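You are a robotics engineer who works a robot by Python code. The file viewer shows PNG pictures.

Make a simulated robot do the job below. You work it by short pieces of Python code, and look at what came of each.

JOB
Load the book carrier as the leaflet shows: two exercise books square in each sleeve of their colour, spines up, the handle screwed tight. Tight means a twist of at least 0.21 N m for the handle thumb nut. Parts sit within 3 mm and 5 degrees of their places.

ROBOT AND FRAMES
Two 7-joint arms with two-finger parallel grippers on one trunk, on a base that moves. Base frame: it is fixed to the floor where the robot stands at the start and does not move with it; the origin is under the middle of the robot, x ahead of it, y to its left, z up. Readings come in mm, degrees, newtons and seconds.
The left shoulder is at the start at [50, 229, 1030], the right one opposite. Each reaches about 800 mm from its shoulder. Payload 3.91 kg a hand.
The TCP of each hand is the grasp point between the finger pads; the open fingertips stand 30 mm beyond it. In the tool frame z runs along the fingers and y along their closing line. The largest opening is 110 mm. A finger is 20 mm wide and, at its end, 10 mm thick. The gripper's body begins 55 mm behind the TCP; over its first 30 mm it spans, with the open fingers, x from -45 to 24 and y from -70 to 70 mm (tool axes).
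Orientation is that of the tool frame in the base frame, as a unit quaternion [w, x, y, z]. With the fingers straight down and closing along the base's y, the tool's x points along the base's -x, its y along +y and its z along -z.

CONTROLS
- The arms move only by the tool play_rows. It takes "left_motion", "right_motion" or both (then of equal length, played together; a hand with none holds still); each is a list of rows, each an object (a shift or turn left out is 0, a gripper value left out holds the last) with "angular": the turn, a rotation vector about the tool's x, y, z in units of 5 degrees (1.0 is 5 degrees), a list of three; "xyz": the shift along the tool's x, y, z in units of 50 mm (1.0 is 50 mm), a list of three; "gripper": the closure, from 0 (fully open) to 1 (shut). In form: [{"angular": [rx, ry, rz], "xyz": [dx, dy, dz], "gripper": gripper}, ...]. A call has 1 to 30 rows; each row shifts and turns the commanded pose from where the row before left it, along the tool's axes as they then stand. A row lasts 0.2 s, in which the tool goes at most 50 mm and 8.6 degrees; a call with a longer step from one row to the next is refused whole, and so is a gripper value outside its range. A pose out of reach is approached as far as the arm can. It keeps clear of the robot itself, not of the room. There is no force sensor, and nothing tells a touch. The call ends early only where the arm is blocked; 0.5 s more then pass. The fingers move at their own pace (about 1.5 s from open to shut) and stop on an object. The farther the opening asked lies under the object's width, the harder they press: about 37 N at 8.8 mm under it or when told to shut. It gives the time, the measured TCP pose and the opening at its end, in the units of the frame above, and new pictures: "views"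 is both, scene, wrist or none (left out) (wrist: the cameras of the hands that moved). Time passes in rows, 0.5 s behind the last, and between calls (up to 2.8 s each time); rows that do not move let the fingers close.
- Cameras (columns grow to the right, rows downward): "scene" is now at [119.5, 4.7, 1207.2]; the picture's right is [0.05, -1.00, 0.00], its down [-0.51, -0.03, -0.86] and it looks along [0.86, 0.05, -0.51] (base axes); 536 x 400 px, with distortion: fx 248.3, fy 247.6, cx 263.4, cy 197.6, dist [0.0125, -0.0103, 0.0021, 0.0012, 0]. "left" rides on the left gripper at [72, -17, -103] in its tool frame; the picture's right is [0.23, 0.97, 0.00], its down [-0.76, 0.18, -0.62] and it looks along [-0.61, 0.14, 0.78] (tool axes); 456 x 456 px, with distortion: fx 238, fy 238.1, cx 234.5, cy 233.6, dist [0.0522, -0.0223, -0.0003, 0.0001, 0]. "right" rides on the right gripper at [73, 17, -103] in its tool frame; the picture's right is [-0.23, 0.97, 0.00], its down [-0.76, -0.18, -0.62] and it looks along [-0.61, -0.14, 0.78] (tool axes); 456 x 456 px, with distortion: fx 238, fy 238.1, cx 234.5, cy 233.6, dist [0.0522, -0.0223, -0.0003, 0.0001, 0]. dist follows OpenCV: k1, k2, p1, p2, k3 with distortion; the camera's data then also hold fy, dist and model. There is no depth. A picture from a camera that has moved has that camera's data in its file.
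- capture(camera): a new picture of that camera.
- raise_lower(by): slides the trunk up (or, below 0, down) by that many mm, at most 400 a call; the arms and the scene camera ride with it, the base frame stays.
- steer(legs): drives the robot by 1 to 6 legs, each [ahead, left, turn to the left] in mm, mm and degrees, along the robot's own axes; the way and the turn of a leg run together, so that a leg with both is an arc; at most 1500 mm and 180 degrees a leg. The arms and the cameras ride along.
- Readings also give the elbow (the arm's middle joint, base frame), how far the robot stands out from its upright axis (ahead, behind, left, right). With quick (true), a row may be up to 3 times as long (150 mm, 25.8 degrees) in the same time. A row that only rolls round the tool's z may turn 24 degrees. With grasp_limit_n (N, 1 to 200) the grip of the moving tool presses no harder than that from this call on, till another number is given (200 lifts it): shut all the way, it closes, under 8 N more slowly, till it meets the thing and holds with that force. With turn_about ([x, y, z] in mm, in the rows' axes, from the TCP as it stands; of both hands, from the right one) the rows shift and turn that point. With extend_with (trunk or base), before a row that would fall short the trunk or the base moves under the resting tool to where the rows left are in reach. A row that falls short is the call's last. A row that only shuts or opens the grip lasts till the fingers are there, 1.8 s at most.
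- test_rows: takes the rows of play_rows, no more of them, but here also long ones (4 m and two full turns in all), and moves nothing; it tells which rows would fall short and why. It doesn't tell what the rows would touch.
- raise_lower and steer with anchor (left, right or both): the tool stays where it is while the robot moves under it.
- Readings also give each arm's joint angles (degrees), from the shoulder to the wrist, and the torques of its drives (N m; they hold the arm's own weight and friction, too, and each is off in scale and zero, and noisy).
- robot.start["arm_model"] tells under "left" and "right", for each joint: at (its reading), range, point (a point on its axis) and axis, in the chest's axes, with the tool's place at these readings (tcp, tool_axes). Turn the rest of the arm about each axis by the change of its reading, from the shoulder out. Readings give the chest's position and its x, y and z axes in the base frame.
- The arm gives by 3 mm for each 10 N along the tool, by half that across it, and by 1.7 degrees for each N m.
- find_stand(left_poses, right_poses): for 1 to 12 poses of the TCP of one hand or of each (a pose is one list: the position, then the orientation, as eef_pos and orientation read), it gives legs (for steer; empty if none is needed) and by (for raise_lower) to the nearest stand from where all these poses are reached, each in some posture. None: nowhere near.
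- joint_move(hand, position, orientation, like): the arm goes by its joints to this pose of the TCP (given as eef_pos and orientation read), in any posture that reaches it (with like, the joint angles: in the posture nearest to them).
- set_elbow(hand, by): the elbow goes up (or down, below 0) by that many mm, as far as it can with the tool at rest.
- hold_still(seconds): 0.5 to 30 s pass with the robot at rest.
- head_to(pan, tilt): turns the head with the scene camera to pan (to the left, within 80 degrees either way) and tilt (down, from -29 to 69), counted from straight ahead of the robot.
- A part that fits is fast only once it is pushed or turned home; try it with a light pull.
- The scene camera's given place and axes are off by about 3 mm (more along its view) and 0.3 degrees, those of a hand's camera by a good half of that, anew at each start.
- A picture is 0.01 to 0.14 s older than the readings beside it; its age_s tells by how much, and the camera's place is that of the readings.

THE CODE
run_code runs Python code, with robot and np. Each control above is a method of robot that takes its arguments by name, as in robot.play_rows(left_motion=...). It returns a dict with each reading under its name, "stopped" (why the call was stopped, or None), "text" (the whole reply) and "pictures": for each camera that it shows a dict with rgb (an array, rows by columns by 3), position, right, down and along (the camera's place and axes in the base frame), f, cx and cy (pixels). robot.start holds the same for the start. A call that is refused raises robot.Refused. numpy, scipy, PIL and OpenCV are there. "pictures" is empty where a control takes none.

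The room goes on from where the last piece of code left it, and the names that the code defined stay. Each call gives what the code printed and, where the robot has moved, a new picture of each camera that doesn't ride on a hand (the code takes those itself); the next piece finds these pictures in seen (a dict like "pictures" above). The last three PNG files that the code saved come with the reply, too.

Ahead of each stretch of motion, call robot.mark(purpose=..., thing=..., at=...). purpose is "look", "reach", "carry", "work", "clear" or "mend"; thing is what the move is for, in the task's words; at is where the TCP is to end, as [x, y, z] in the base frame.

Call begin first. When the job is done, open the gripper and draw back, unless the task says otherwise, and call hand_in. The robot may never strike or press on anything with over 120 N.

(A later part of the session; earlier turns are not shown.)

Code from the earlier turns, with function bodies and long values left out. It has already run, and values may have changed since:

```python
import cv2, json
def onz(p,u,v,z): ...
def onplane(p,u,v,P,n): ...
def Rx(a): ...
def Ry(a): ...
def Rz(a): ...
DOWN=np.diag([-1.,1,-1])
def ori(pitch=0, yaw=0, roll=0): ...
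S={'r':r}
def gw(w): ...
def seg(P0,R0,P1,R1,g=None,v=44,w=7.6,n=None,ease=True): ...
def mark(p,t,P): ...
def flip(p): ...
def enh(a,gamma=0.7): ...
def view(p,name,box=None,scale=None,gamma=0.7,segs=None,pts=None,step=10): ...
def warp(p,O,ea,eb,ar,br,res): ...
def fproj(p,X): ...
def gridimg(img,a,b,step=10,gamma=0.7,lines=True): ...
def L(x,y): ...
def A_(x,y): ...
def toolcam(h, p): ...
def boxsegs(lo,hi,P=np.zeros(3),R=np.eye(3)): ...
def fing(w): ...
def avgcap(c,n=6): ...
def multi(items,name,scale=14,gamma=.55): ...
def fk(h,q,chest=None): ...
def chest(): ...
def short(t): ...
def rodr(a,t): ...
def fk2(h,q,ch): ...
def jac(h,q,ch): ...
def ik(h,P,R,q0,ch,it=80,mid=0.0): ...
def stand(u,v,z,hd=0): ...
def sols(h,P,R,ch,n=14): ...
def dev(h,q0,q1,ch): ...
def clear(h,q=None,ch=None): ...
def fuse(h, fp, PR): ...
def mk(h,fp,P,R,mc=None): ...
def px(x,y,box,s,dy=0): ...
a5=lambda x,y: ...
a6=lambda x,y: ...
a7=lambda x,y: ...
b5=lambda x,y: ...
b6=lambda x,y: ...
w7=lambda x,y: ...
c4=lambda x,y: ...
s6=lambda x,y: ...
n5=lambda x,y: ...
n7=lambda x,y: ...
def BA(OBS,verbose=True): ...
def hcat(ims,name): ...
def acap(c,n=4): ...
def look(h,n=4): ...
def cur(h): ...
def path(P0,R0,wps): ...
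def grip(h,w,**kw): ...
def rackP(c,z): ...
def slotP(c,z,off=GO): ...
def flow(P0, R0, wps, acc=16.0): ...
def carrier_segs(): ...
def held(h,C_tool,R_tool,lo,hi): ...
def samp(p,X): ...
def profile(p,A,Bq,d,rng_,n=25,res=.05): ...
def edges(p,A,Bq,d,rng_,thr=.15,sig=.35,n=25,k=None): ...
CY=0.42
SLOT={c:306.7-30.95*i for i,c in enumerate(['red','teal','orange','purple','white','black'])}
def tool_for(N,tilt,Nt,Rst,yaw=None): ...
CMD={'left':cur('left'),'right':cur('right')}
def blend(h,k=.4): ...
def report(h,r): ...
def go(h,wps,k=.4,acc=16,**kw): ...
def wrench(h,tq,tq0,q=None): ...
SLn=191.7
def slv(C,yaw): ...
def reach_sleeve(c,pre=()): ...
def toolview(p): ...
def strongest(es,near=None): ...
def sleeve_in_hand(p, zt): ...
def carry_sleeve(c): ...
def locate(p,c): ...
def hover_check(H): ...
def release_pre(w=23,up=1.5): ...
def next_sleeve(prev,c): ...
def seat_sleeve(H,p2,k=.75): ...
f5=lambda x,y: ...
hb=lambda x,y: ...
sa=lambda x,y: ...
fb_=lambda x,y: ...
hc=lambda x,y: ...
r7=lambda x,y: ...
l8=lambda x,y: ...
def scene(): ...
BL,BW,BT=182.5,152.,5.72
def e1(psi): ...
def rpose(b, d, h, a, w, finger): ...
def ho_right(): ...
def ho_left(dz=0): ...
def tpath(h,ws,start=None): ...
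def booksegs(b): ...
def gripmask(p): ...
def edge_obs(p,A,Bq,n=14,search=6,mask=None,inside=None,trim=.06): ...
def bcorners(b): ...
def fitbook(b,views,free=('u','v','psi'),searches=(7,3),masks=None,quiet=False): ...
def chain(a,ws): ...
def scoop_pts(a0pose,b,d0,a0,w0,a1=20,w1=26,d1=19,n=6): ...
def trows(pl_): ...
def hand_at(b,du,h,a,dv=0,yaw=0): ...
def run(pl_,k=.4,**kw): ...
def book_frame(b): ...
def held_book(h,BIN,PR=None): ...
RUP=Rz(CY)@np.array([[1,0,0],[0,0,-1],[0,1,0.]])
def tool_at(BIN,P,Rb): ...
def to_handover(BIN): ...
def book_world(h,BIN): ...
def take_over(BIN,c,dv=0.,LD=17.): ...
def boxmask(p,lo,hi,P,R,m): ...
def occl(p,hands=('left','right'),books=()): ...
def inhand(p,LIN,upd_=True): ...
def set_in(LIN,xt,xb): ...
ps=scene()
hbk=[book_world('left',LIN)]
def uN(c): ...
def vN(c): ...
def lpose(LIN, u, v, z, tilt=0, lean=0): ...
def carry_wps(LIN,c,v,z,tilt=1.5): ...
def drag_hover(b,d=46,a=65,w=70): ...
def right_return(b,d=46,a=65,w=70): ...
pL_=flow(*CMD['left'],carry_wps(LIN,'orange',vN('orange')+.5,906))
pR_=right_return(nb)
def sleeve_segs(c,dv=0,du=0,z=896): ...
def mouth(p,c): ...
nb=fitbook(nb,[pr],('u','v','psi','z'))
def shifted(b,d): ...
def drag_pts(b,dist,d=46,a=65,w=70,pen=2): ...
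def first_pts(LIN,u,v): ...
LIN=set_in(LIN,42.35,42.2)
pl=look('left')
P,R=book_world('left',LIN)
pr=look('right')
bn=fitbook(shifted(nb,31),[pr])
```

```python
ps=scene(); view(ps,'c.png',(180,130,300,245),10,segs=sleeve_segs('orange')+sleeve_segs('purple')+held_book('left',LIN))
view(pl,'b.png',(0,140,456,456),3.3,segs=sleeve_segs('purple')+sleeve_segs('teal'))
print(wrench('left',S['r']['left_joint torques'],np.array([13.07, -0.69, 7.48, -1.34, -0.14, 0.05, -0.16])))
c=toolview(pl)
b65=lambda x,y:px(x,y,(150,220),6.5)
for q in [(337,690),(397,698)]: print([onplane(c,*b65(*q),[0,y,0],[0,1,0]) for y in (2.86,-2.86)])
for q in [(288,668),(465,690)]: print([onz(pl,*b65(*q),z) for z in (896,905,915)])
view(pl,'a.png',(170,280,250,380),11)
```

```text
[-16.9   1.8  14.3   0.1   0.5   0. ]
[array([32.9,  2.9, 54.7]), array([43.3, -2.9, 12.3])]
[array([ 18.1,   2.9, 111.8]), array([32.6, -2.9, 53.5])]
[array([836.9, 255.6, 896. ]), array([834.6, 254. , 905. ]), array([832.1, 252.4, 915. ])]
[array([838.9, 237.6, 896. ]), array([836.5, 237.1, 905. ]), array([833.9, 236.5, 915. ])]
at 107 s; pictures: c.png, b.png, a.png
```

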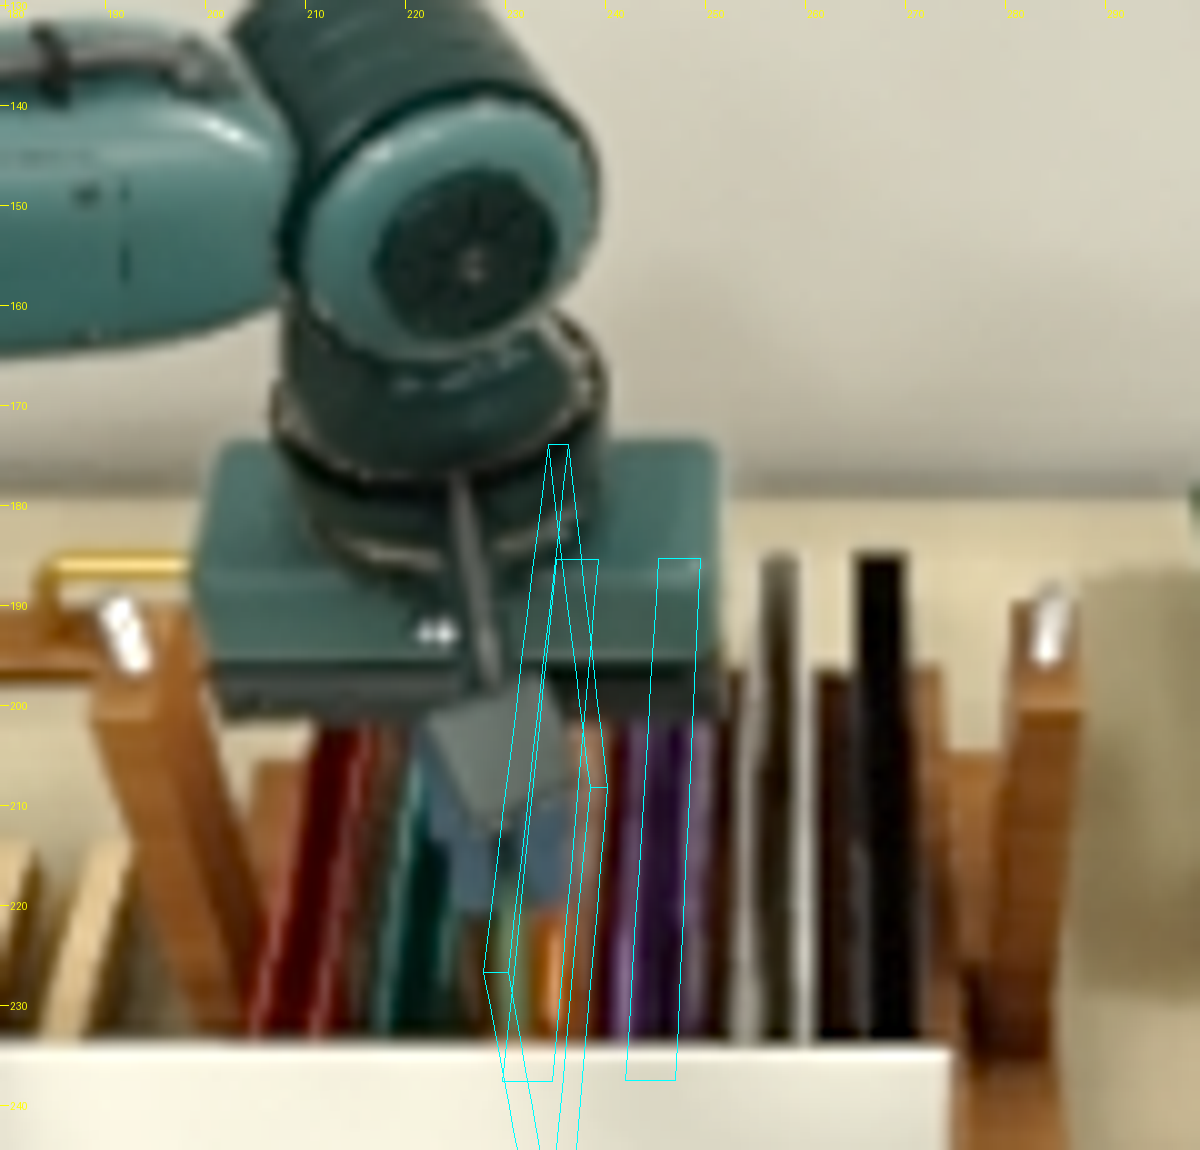

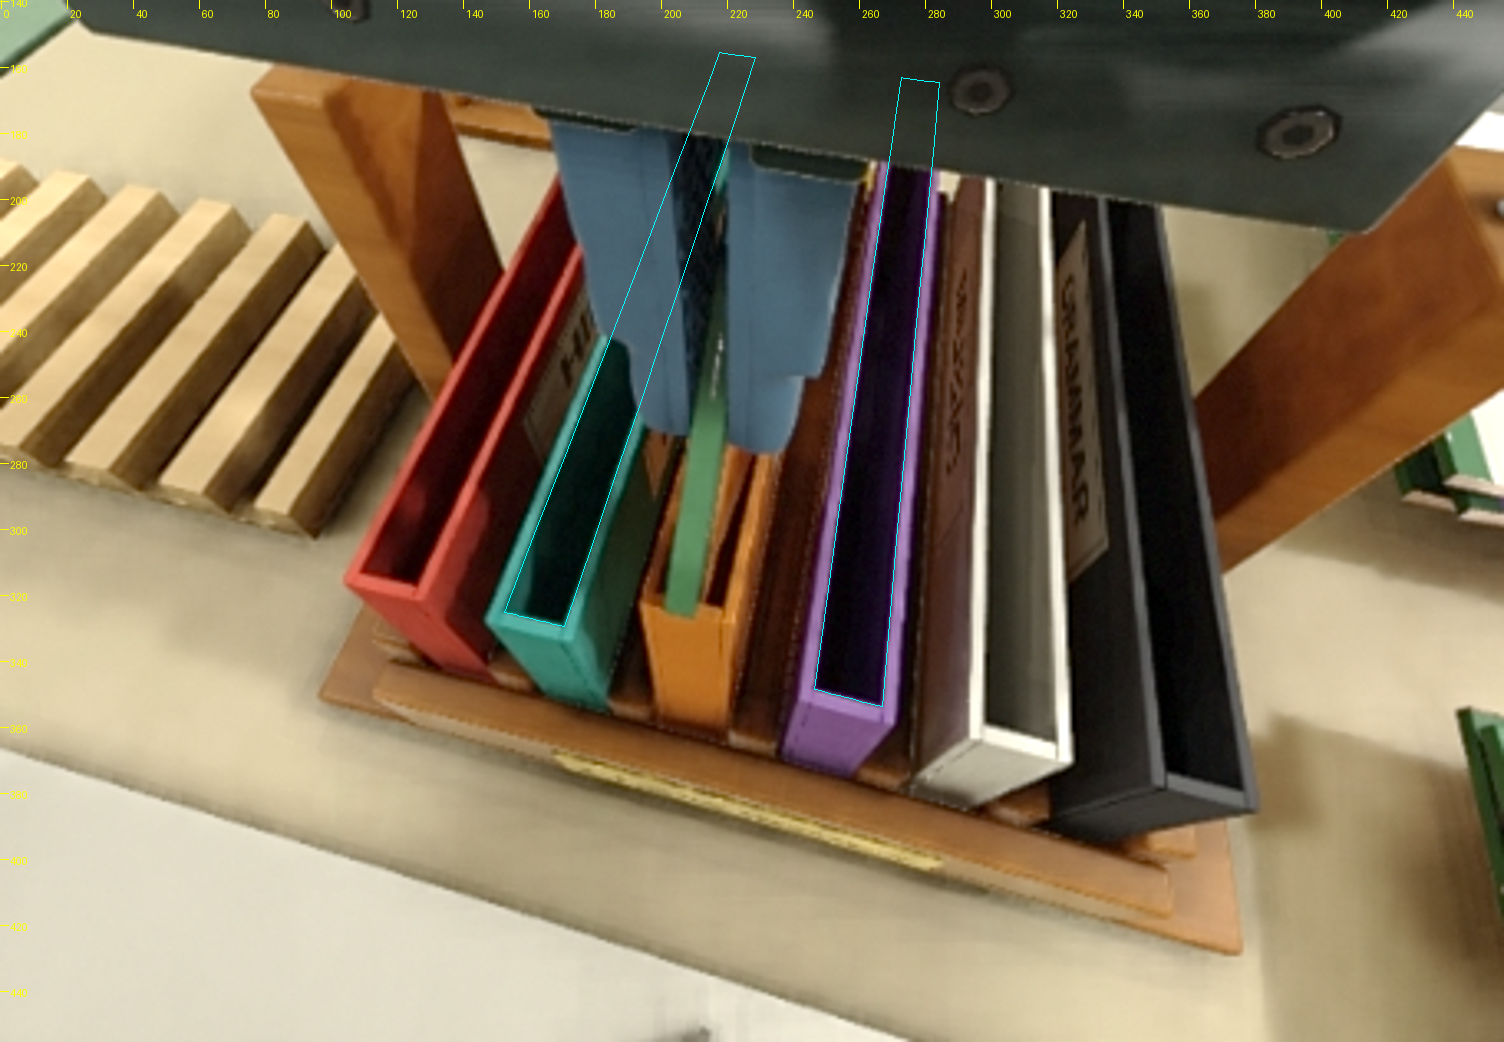

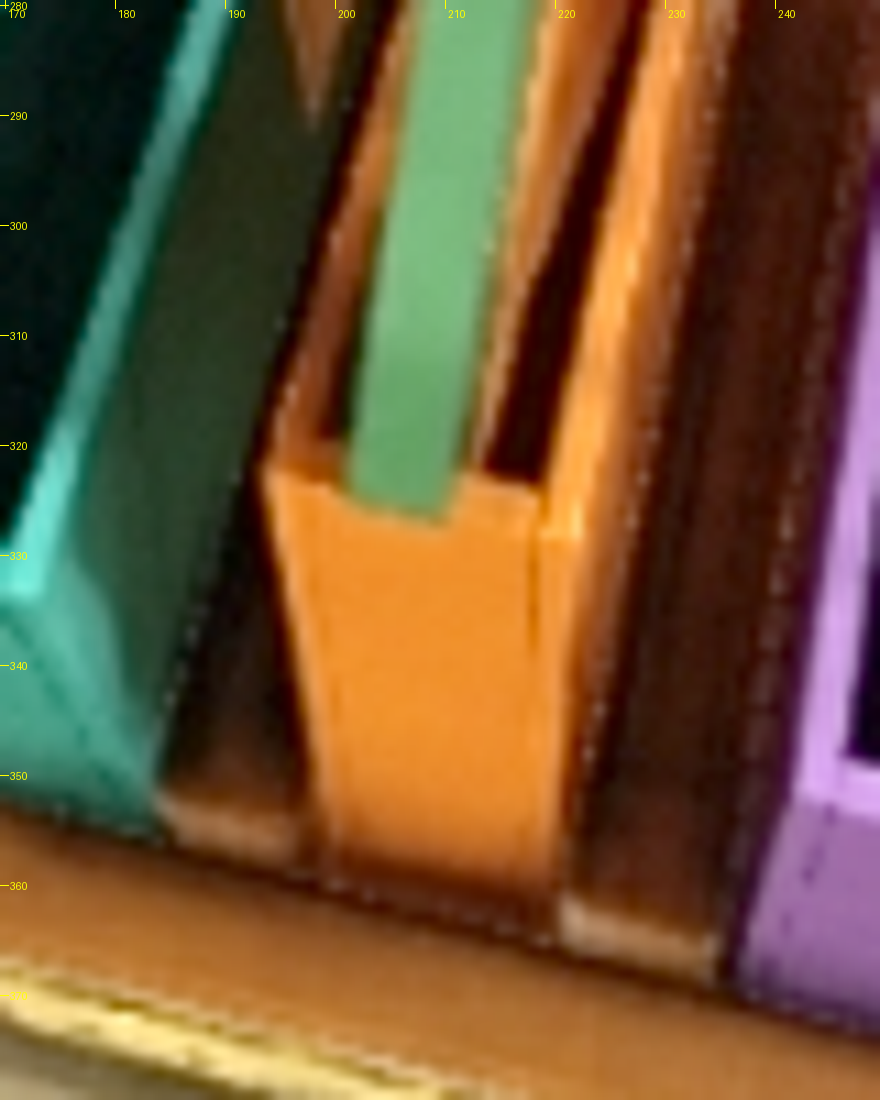

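```python
def spine_view(p,name):
    c=toolview(p); img,a,b=warp(c,[0,2.86,0],[-1,0,0],[0,0,1],(-60,40),(-10,110),.12); gridimg(img,a,b).save(name)
spine_view(pl,'c.png')
P,R=CMD['left']; tg=np.array([858.5,246,966.])
mark('mend','orange exercise book',tg)
run({'left':seg(P,R,tg,R,n=3,ease=False)},k=0)
pl=look('left'); view(pl,'b.png',(130,200,300,400),5.5,segs=sleeve_segs('orange')+sleeve_segs('purple')); spine_view(pl,'a.png')
```

```text
left t 108.4 est [857.9 245.1 966.3] err [-0.6 -0.9  0.3] [-0.12, 0.07, -0.25] w 4.8 tq [12.75, -1.02, 7.14, -0.33, -0.05, 0.0, -0.14] q [81, 24, -99, 86, 82, -76, 64] leaf 155 chest 1276.7
at 108 s; pictures: scene, c.png, b.png, a.png
```

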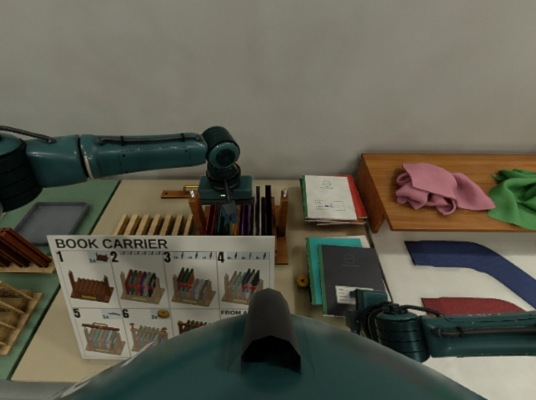

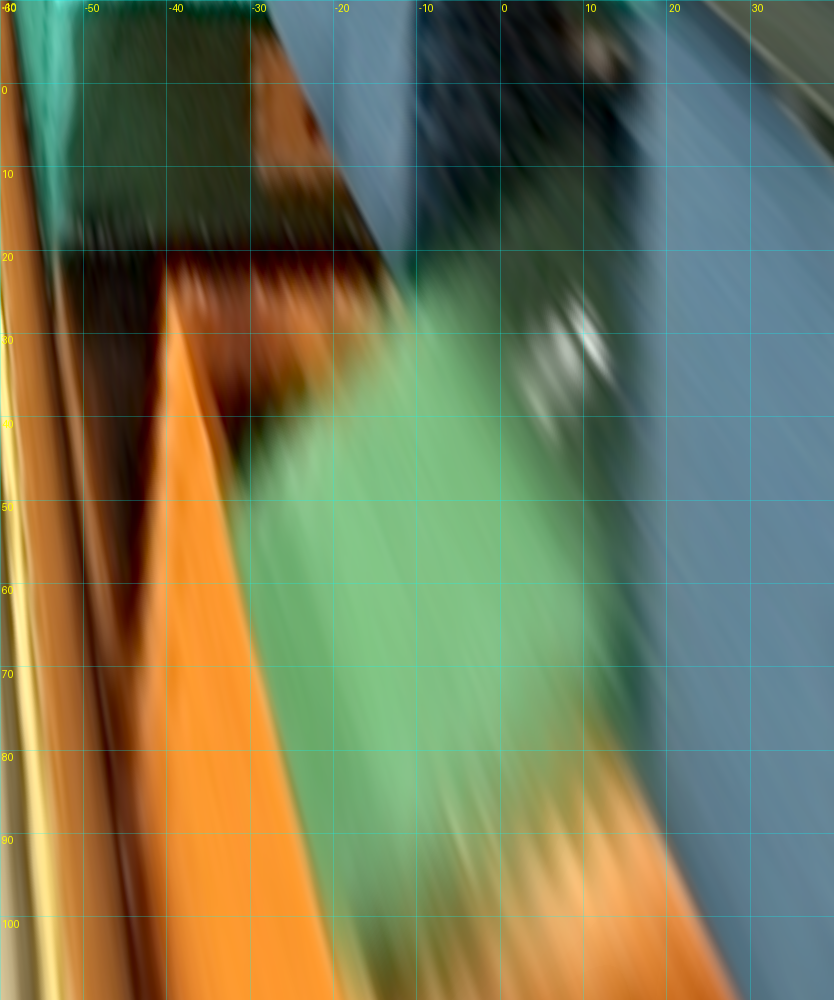

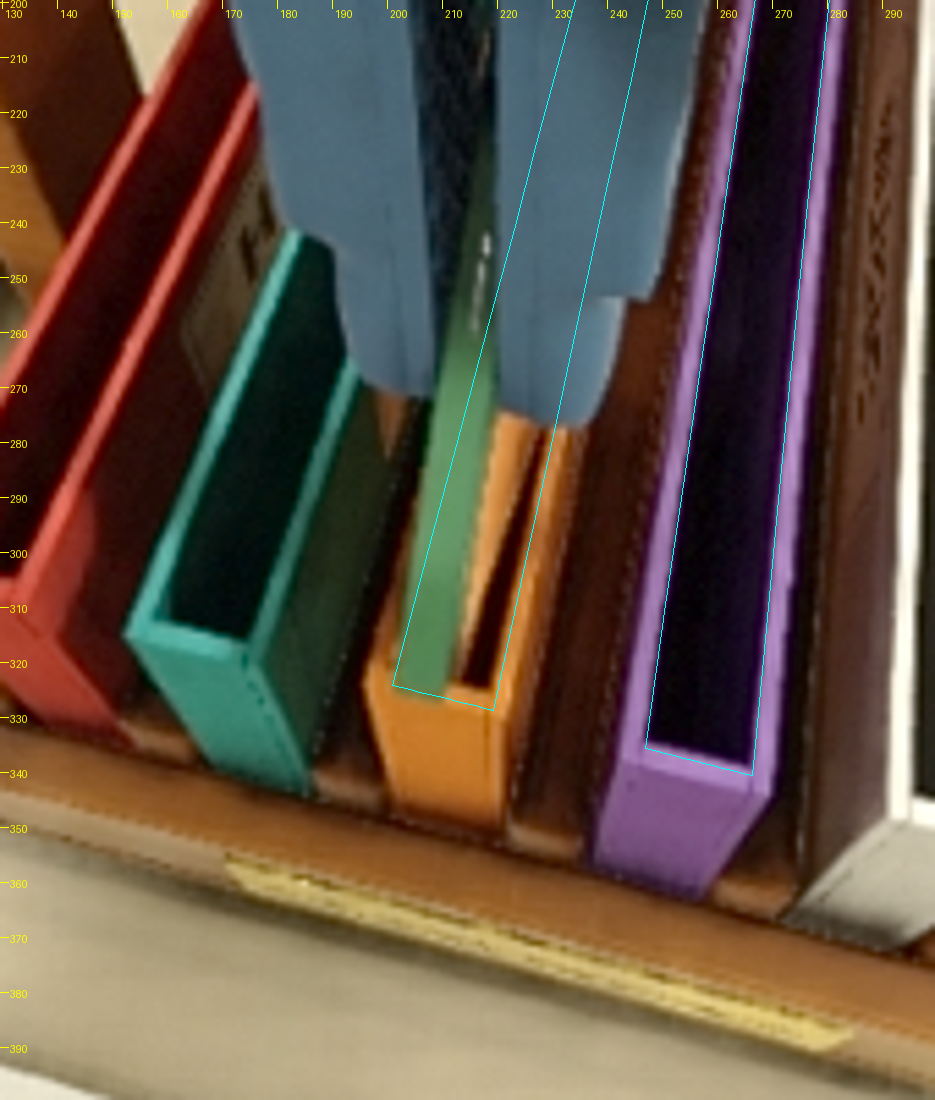

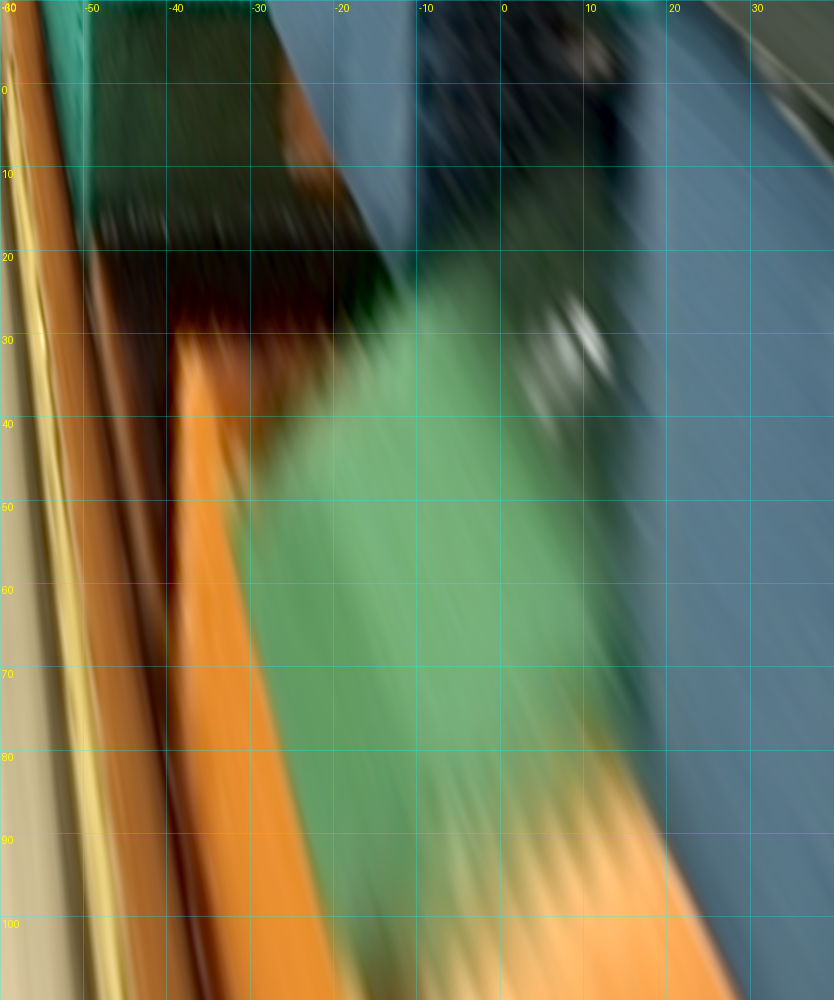

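```python
P,R=CMD['left']
mark('mend','orange exercise book',[857,246,1011])
grip('left',0,grasp_limit_n=1.5)
run({'left':seg(P,R,[856,245.7,1010],R,n=5,ease=False)},k=0)
pl=look('left'); view(pl,'b.png',(130,200,300,400),5.5,segs=sleeve_segs('orange')+sleeve_segs('purple')); spine_view(pl,'a.png')
```

```text
left grip 5.6 t 109.5 None
left t 111.0 est [ 855.   243.5 1009.5] err [-1.  -2.2 -0.5] [-0.14, 0.15, -0.24] w 5.6 tq [13.29, -1.34, 7.43, -0.93, -0.03, -0.01, -0.16] q [85, 25, -97, 90, 85, -81, 65] leaf 186 chest 1276.7
at 111 s; pictures: scene, b.png, a.png
```

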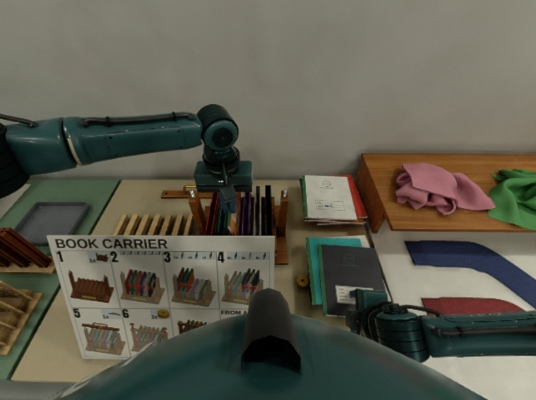

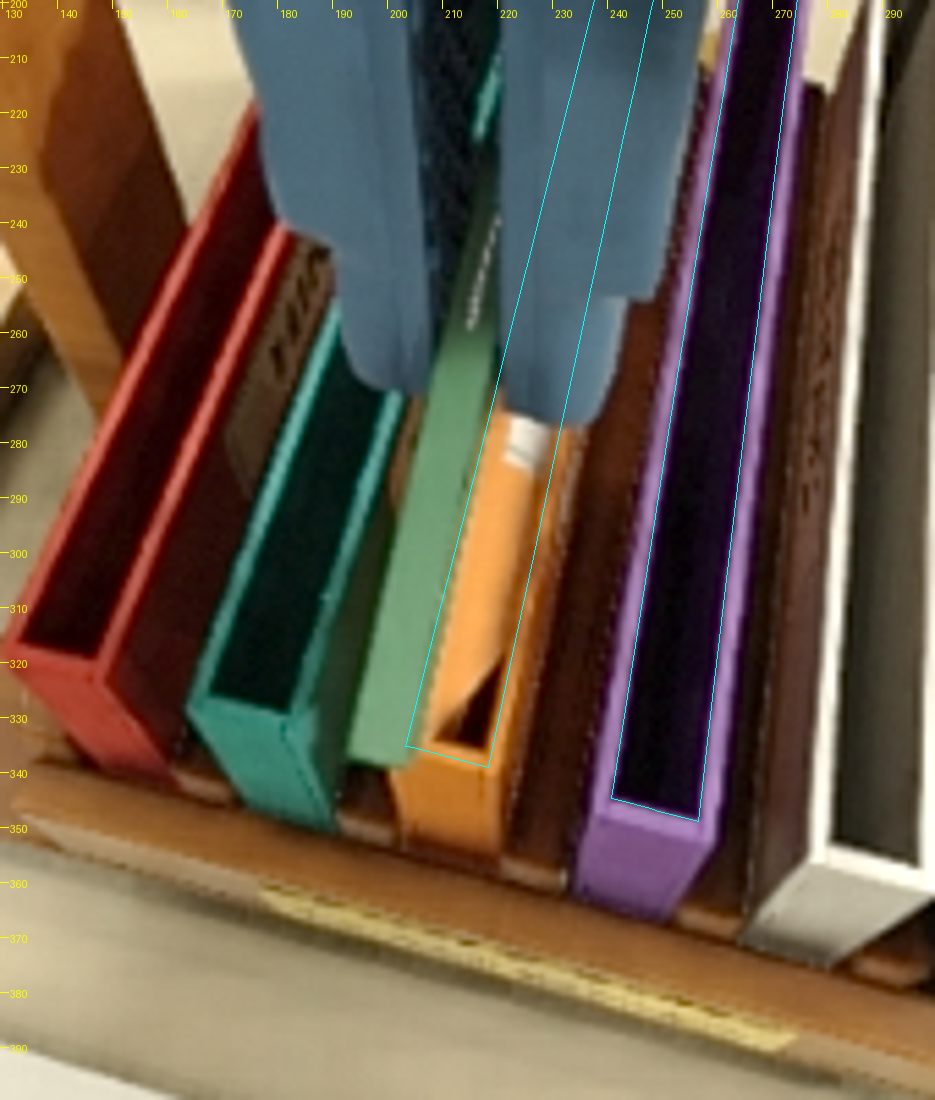

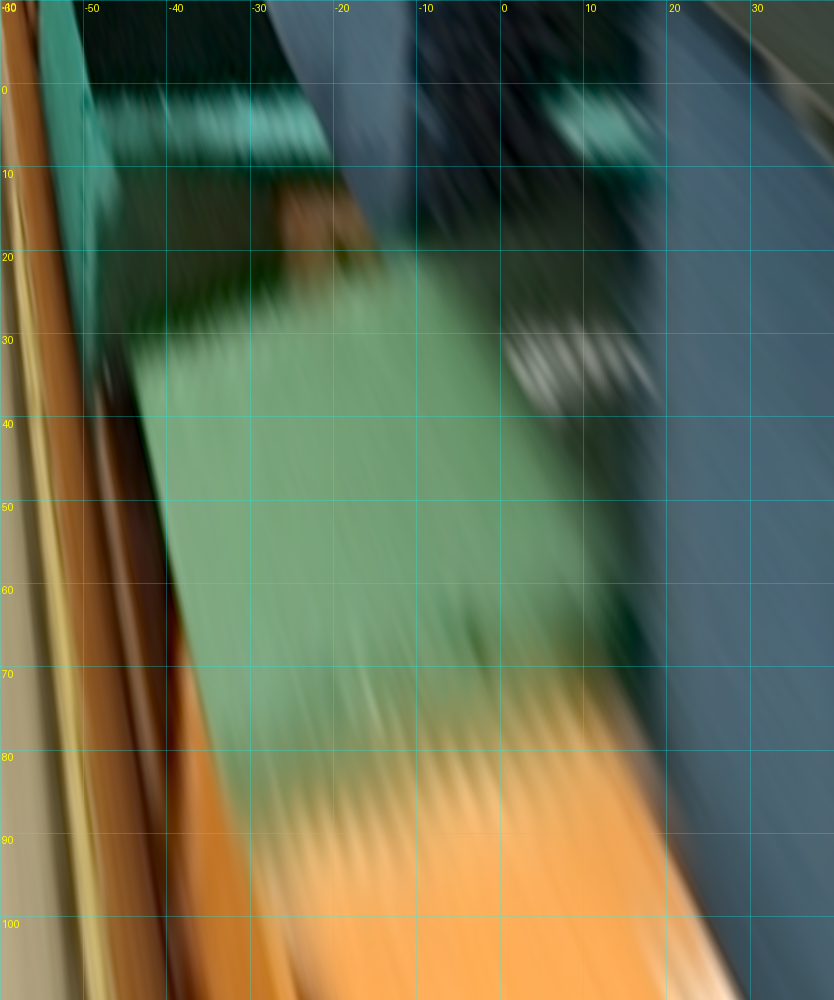

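```python
P,R=CMD['left']; d=P-pl['P']; d=d*.5
f=lambda u,z:(np.array([u,245.5,z])+d,R)
mark('mend','orange exercise book',f(876,1044)[0])
run({'left':chain(CMD['left'],[(f(855,1034),3),(f(857,1045),2),(f(866,1045),2),(f(876,1043),2)])},k=0)
pl=look('left'); view(pl,'b.png',(130,200,300,400),5.5,segs=sleeve_segs('orange')+sleeve_segs('purple')); spine_view(pl,'a.png')
ps=scene(); view(ps,'c.png',(190,130,290,245),8,segs=sleeve_segs('orange'))
```

```text
left t 113.0 est [ 875.6  245.7 1041.9] err [-0.9 -0.9 -1.4] [-0.16, 0.15, -0.26] w 5.6 tq [12.93, -0.9, 7.65, -0.79, -0.11, 0.06, -0.13] q [88, 24, -95, 86, 89, -84, 62] leaf 212 chest 1275.3
at 113 s; pictures: scene, b.png, a.png, c.png
```

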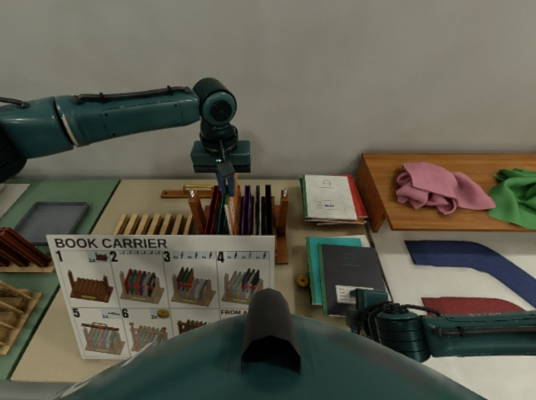

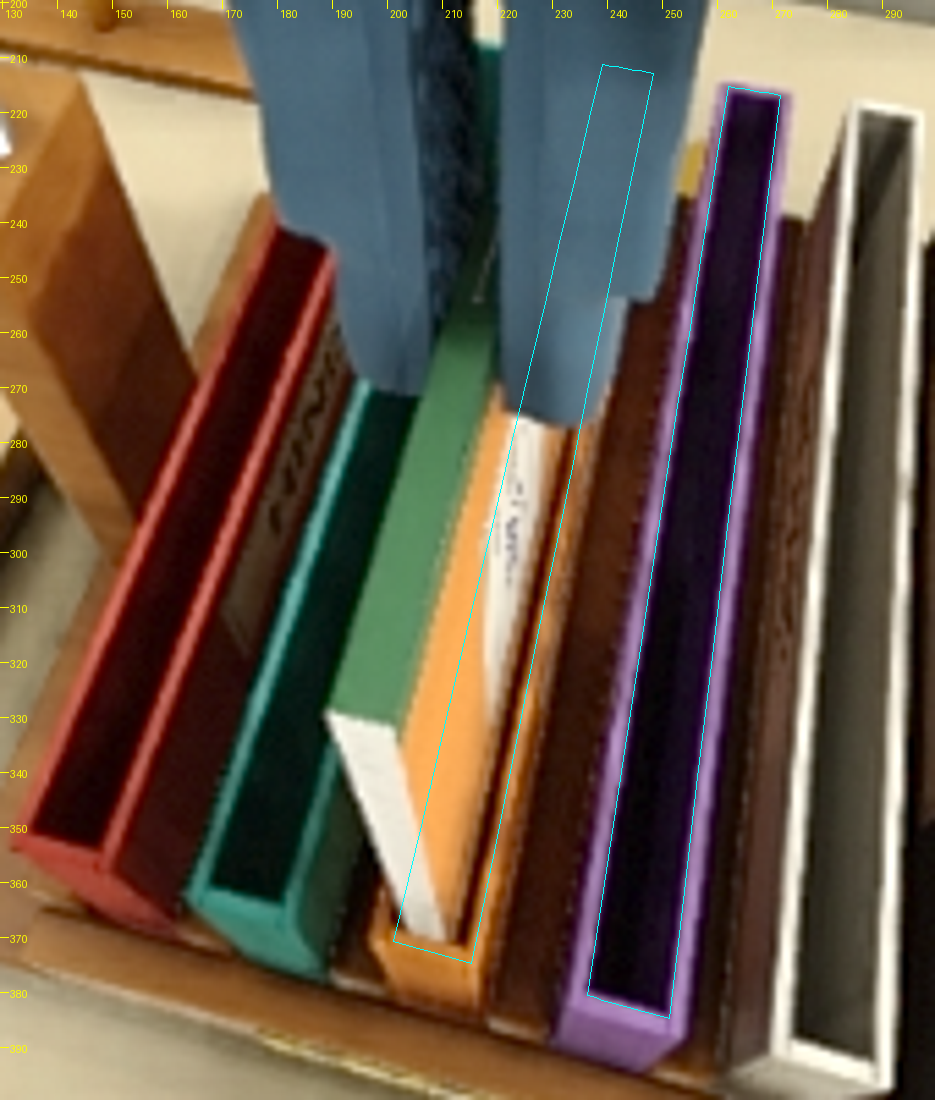

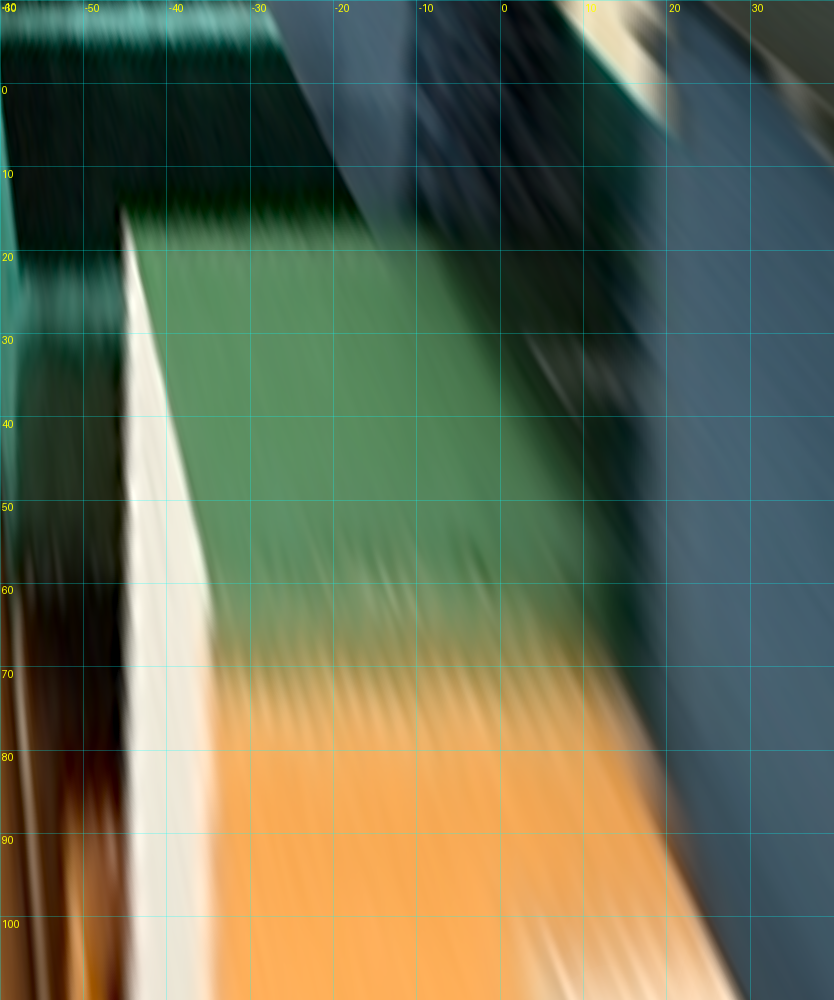

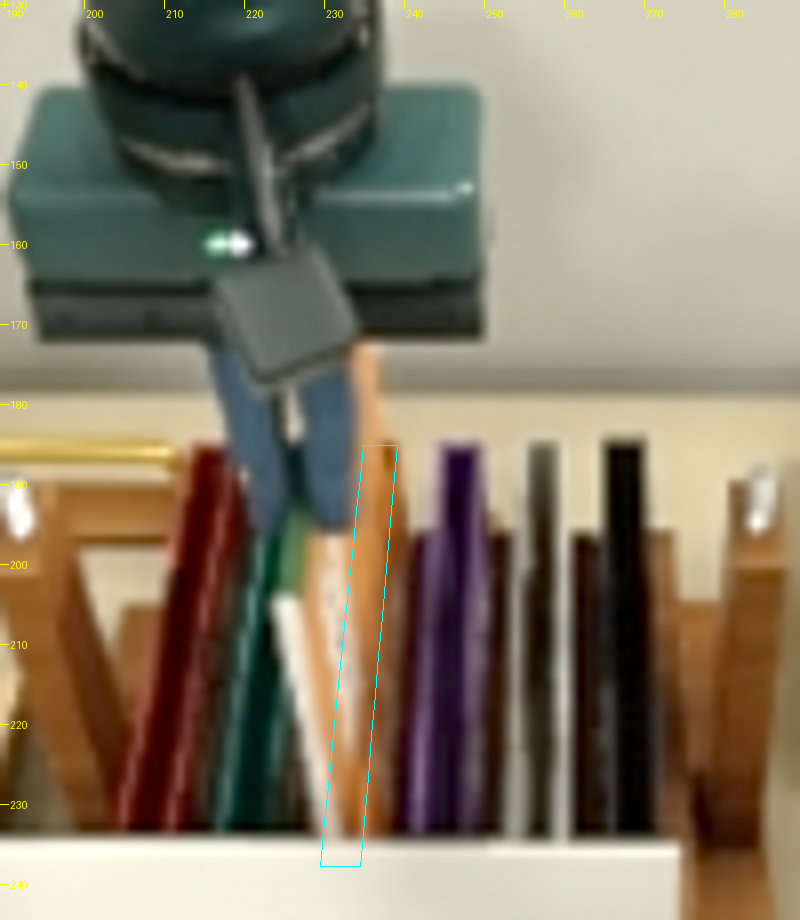

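```python
for c_ in ('purple','white','teal','red'):
    v=vN(c_); print(c_,round(uN(c_),1),edges(pl,[0,v-3,896],[0,v+3,896],[1,0,0],(822,838),sig=.3),edges(pl,[0,v-1.5,896],[0,v+4,896],[1,0,0],(1005,1028),sig=.4))
mouth(pl,'orange')
P,R=CMD['left']; d=(P-pl['P'])*.6
f=lambda u,v,z:(np.array([u,v,z])+d,R)
mark('carry','orange exercise book',f(876.5,248.3,961)[0])
run({'left':chain(CMD['left'],[(f(876.3,247.5,1025),1),(f(876.5,248.3,970),3),(f(876.5,248.3,960),1)])},k=0,grasp_limit_n=5)
pl=look('left'); view(pl,'b.png',(130,200,300,400),5.5,segs=sleeve_segs('orange')+sleeve_segs('purple')); spine_view(pl,'a.png')
```

```text
purple 829.8 [(822.6, 29), (827.65, 38), (830.15, -90)] [(1015.6, 36)]
white 830.0 [(825.9, 49), (829.1, 72), (831.65, -153)] [(1016.6, 61), (1019.55, -20)]
teal 829.3 [(823.95, 20), (827.55, 13), (829.8, -56)] [(1014.7, 15), (1020.45, -5)]
red 829.1 [(822.4, 15), (823.35, -11), (825.45, -8), (830.4, -49)] [(1006.85, -1), (1014.45, 0), (1019.15, 0), (1026.75, -2)]
   mouth (model v 244.1 u 829.5): across [(233.82, 21), (236.42, 54), (238.72, -56), (241.12, 41), (243.07, 36), (250.37, -37), (254.42, -38)] right rim [(233.82, 21), (236.52, 43), (238.77, -57), (241.17, 45)] near wall [(824.3, 26), (831.25, -64)]
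left t 114.4 est [875.5 246.3 962.2] err [-1.5 -2.6  1.4] [-0.25, -0.27, -0.18] w 5.7 tq [11.29, -0.23, 5.64, -0.5, -0.09, 0.01, -0.14] q [81, 22, -99, 82, 83, -76, 61] leaf 157 chest 1275.8
at 114 s; pictures: scene, b.png, a.png
```

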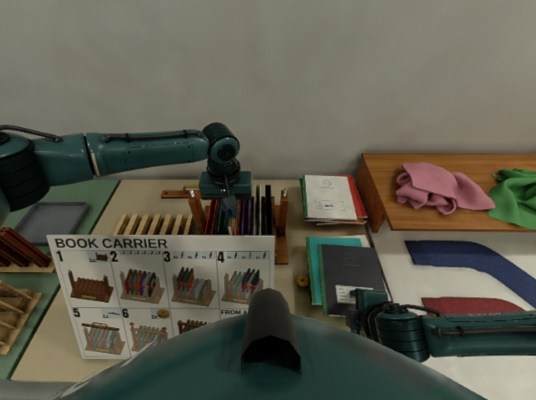

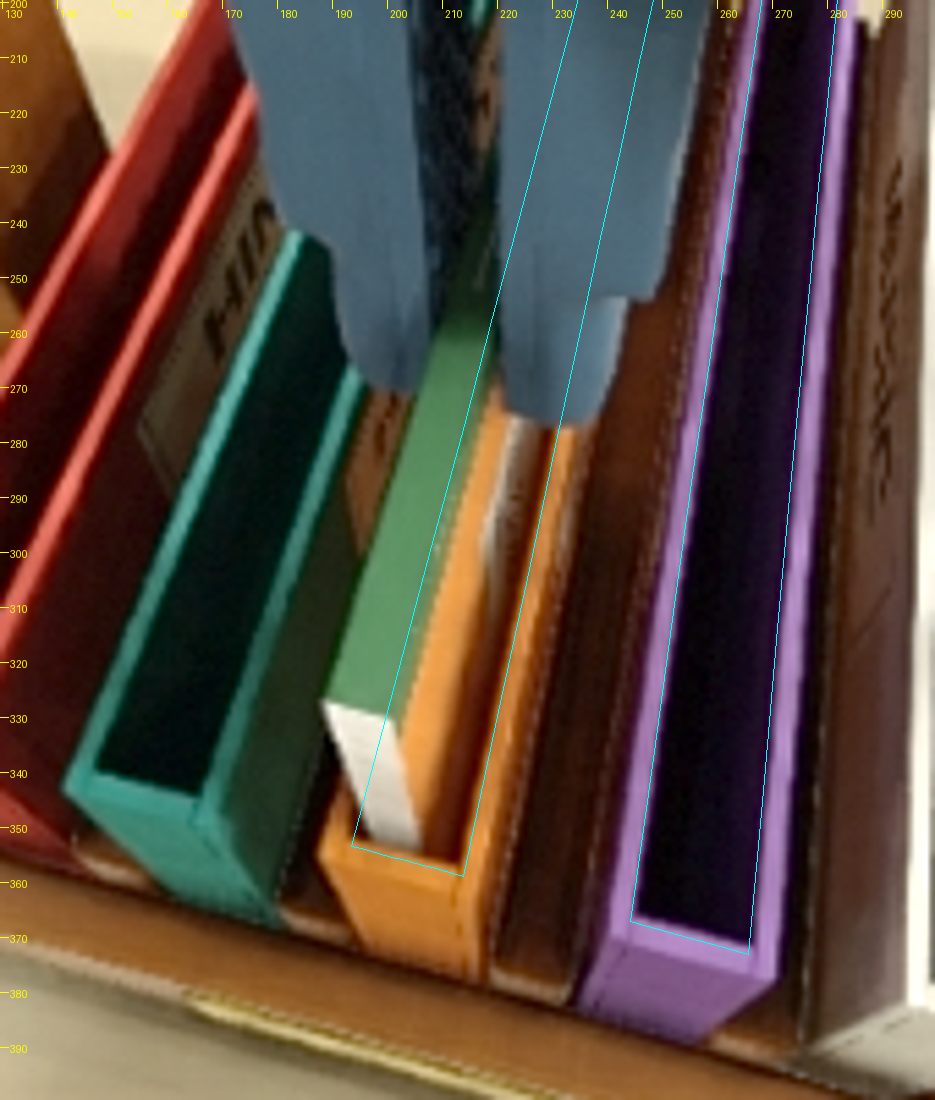

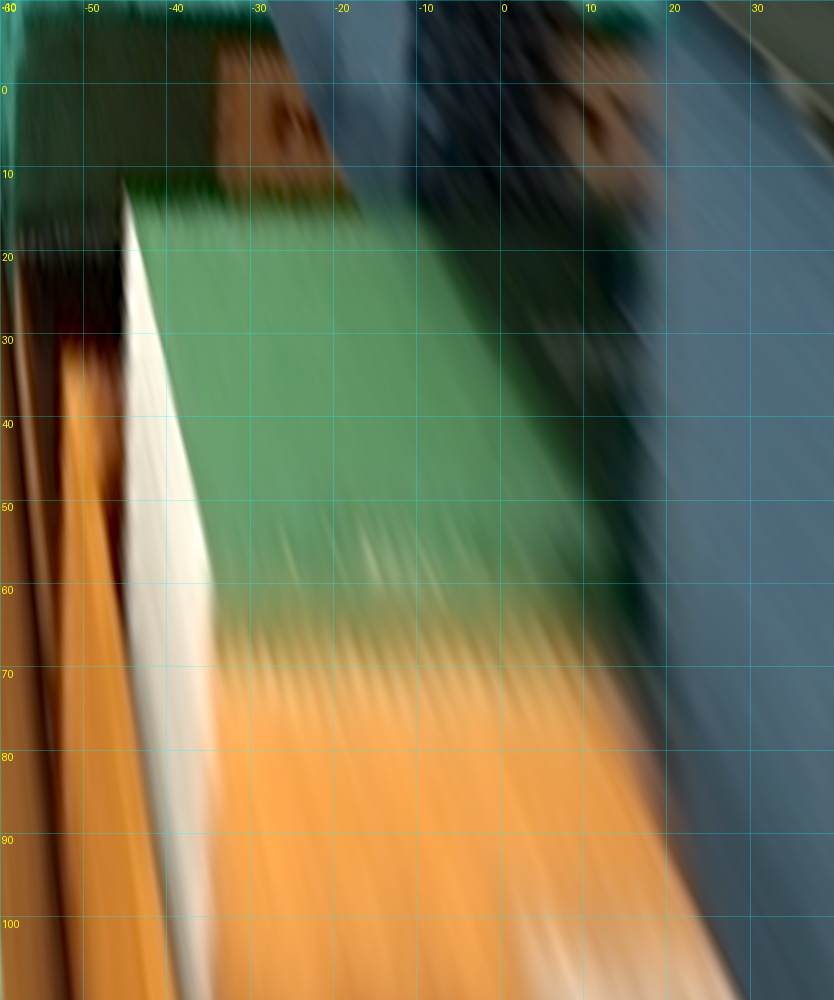

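```python
def rpose(b,d,h,a,w,finger,dy=0.):
    R=ori(90-a,b['psi']+dy,-90); X=np.array([b['u'],b['v'],b['z']+h])+e1(b['psi'])*(d-BL/2)
    return X-R@[0,-w/2 if finger=='up' else w/2,30],R
def scoop_pts(b,d0,a0,w0,a1=22,w1=26,d1=19,n=6,dy=0.):
    dl0=d0-w0*np.sin(np.radians(a0)); hl0=3-w0*np.cos(np.radians(a0)); hl1=-(BT+(d1+abs(dy)*.2)*np.tan(np.radians(a1))+3.5)
    pts=[(*rpose(b,d0,3,a0,w0,'up'),None)]
    for s in np.linspace(0,1,n+1)[1:]:
        w=w0+(w1-w0)*s; pts.append((*rpose(b,dl0+(d1-dl0)*s**1.3,hl0+(hl1-hl0)*s,a0+(a1-a0)*s,w,'low',dy*s),gw(w0+(w1-w0)*max(0,s*n-.5)/(n-.5))))
    return pts
def yaw_for(b):
    F=np.array([b['u'],b['v'],0])-e1(b['psi'])*BL/2
    return 0. if F[0]>720 else max(0.,np.degrees(np.arcsin((F[1]+55)/170))-b['psi'])
def left_back(w=15,up=1.):
    P,R=CMD['left']; P=P+[0,0,up]; W=ho_left(48)
    return [(P,R,gw(w)),(P,R,None)]+flow(P,R,[(P+[0,0,24],R,dict(v=28,b=0)),(P+[0,0,75],R,dict(b=25)),(*W,dict(g=gw(30)))])
dy=yaw_for(bn); print(dy)
pR_=scoop_pts(bn,46,65,70,dy=dy); pL_=left_back()
mark('reach','black exercise book',pR_[-1][0])
run({'left':pL_,'right':pR_})
pr=look('right'); view(pr,'a.png',(100,150,400,456),3,segs=booksegs(bn))
pl=look('left'); view(pl,'b.png',(0,150,456,456),3.3)
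```

```text
8.819249491476604
left t 117.2 est [ 841.5   39.8 1157.1] err [-0.5 -0.5  0.1] [-0.14, 0.29, -0.13] w 29.6 tq [12.68, 0.94, 6.07, -1.34, -0.11, 0.06, -0.15] q [98, -10, -88, 60, 96, -95, 71] leaf 275 chest 1277.6
right t 117.2 est [659.6 -45.3 841.2] err [0.3 0.4 0.1] [0.15, -0.12, 0.01] w 26.4 tq [4.22, 5.43, 1.65, 4.39, -0.7, -0.49, 0.0] q [28, 51, -114, 113, -58, -82, 32] leaf 256 chest 1277.6
at 117 s; pictures: scene, a.png, b.png
```

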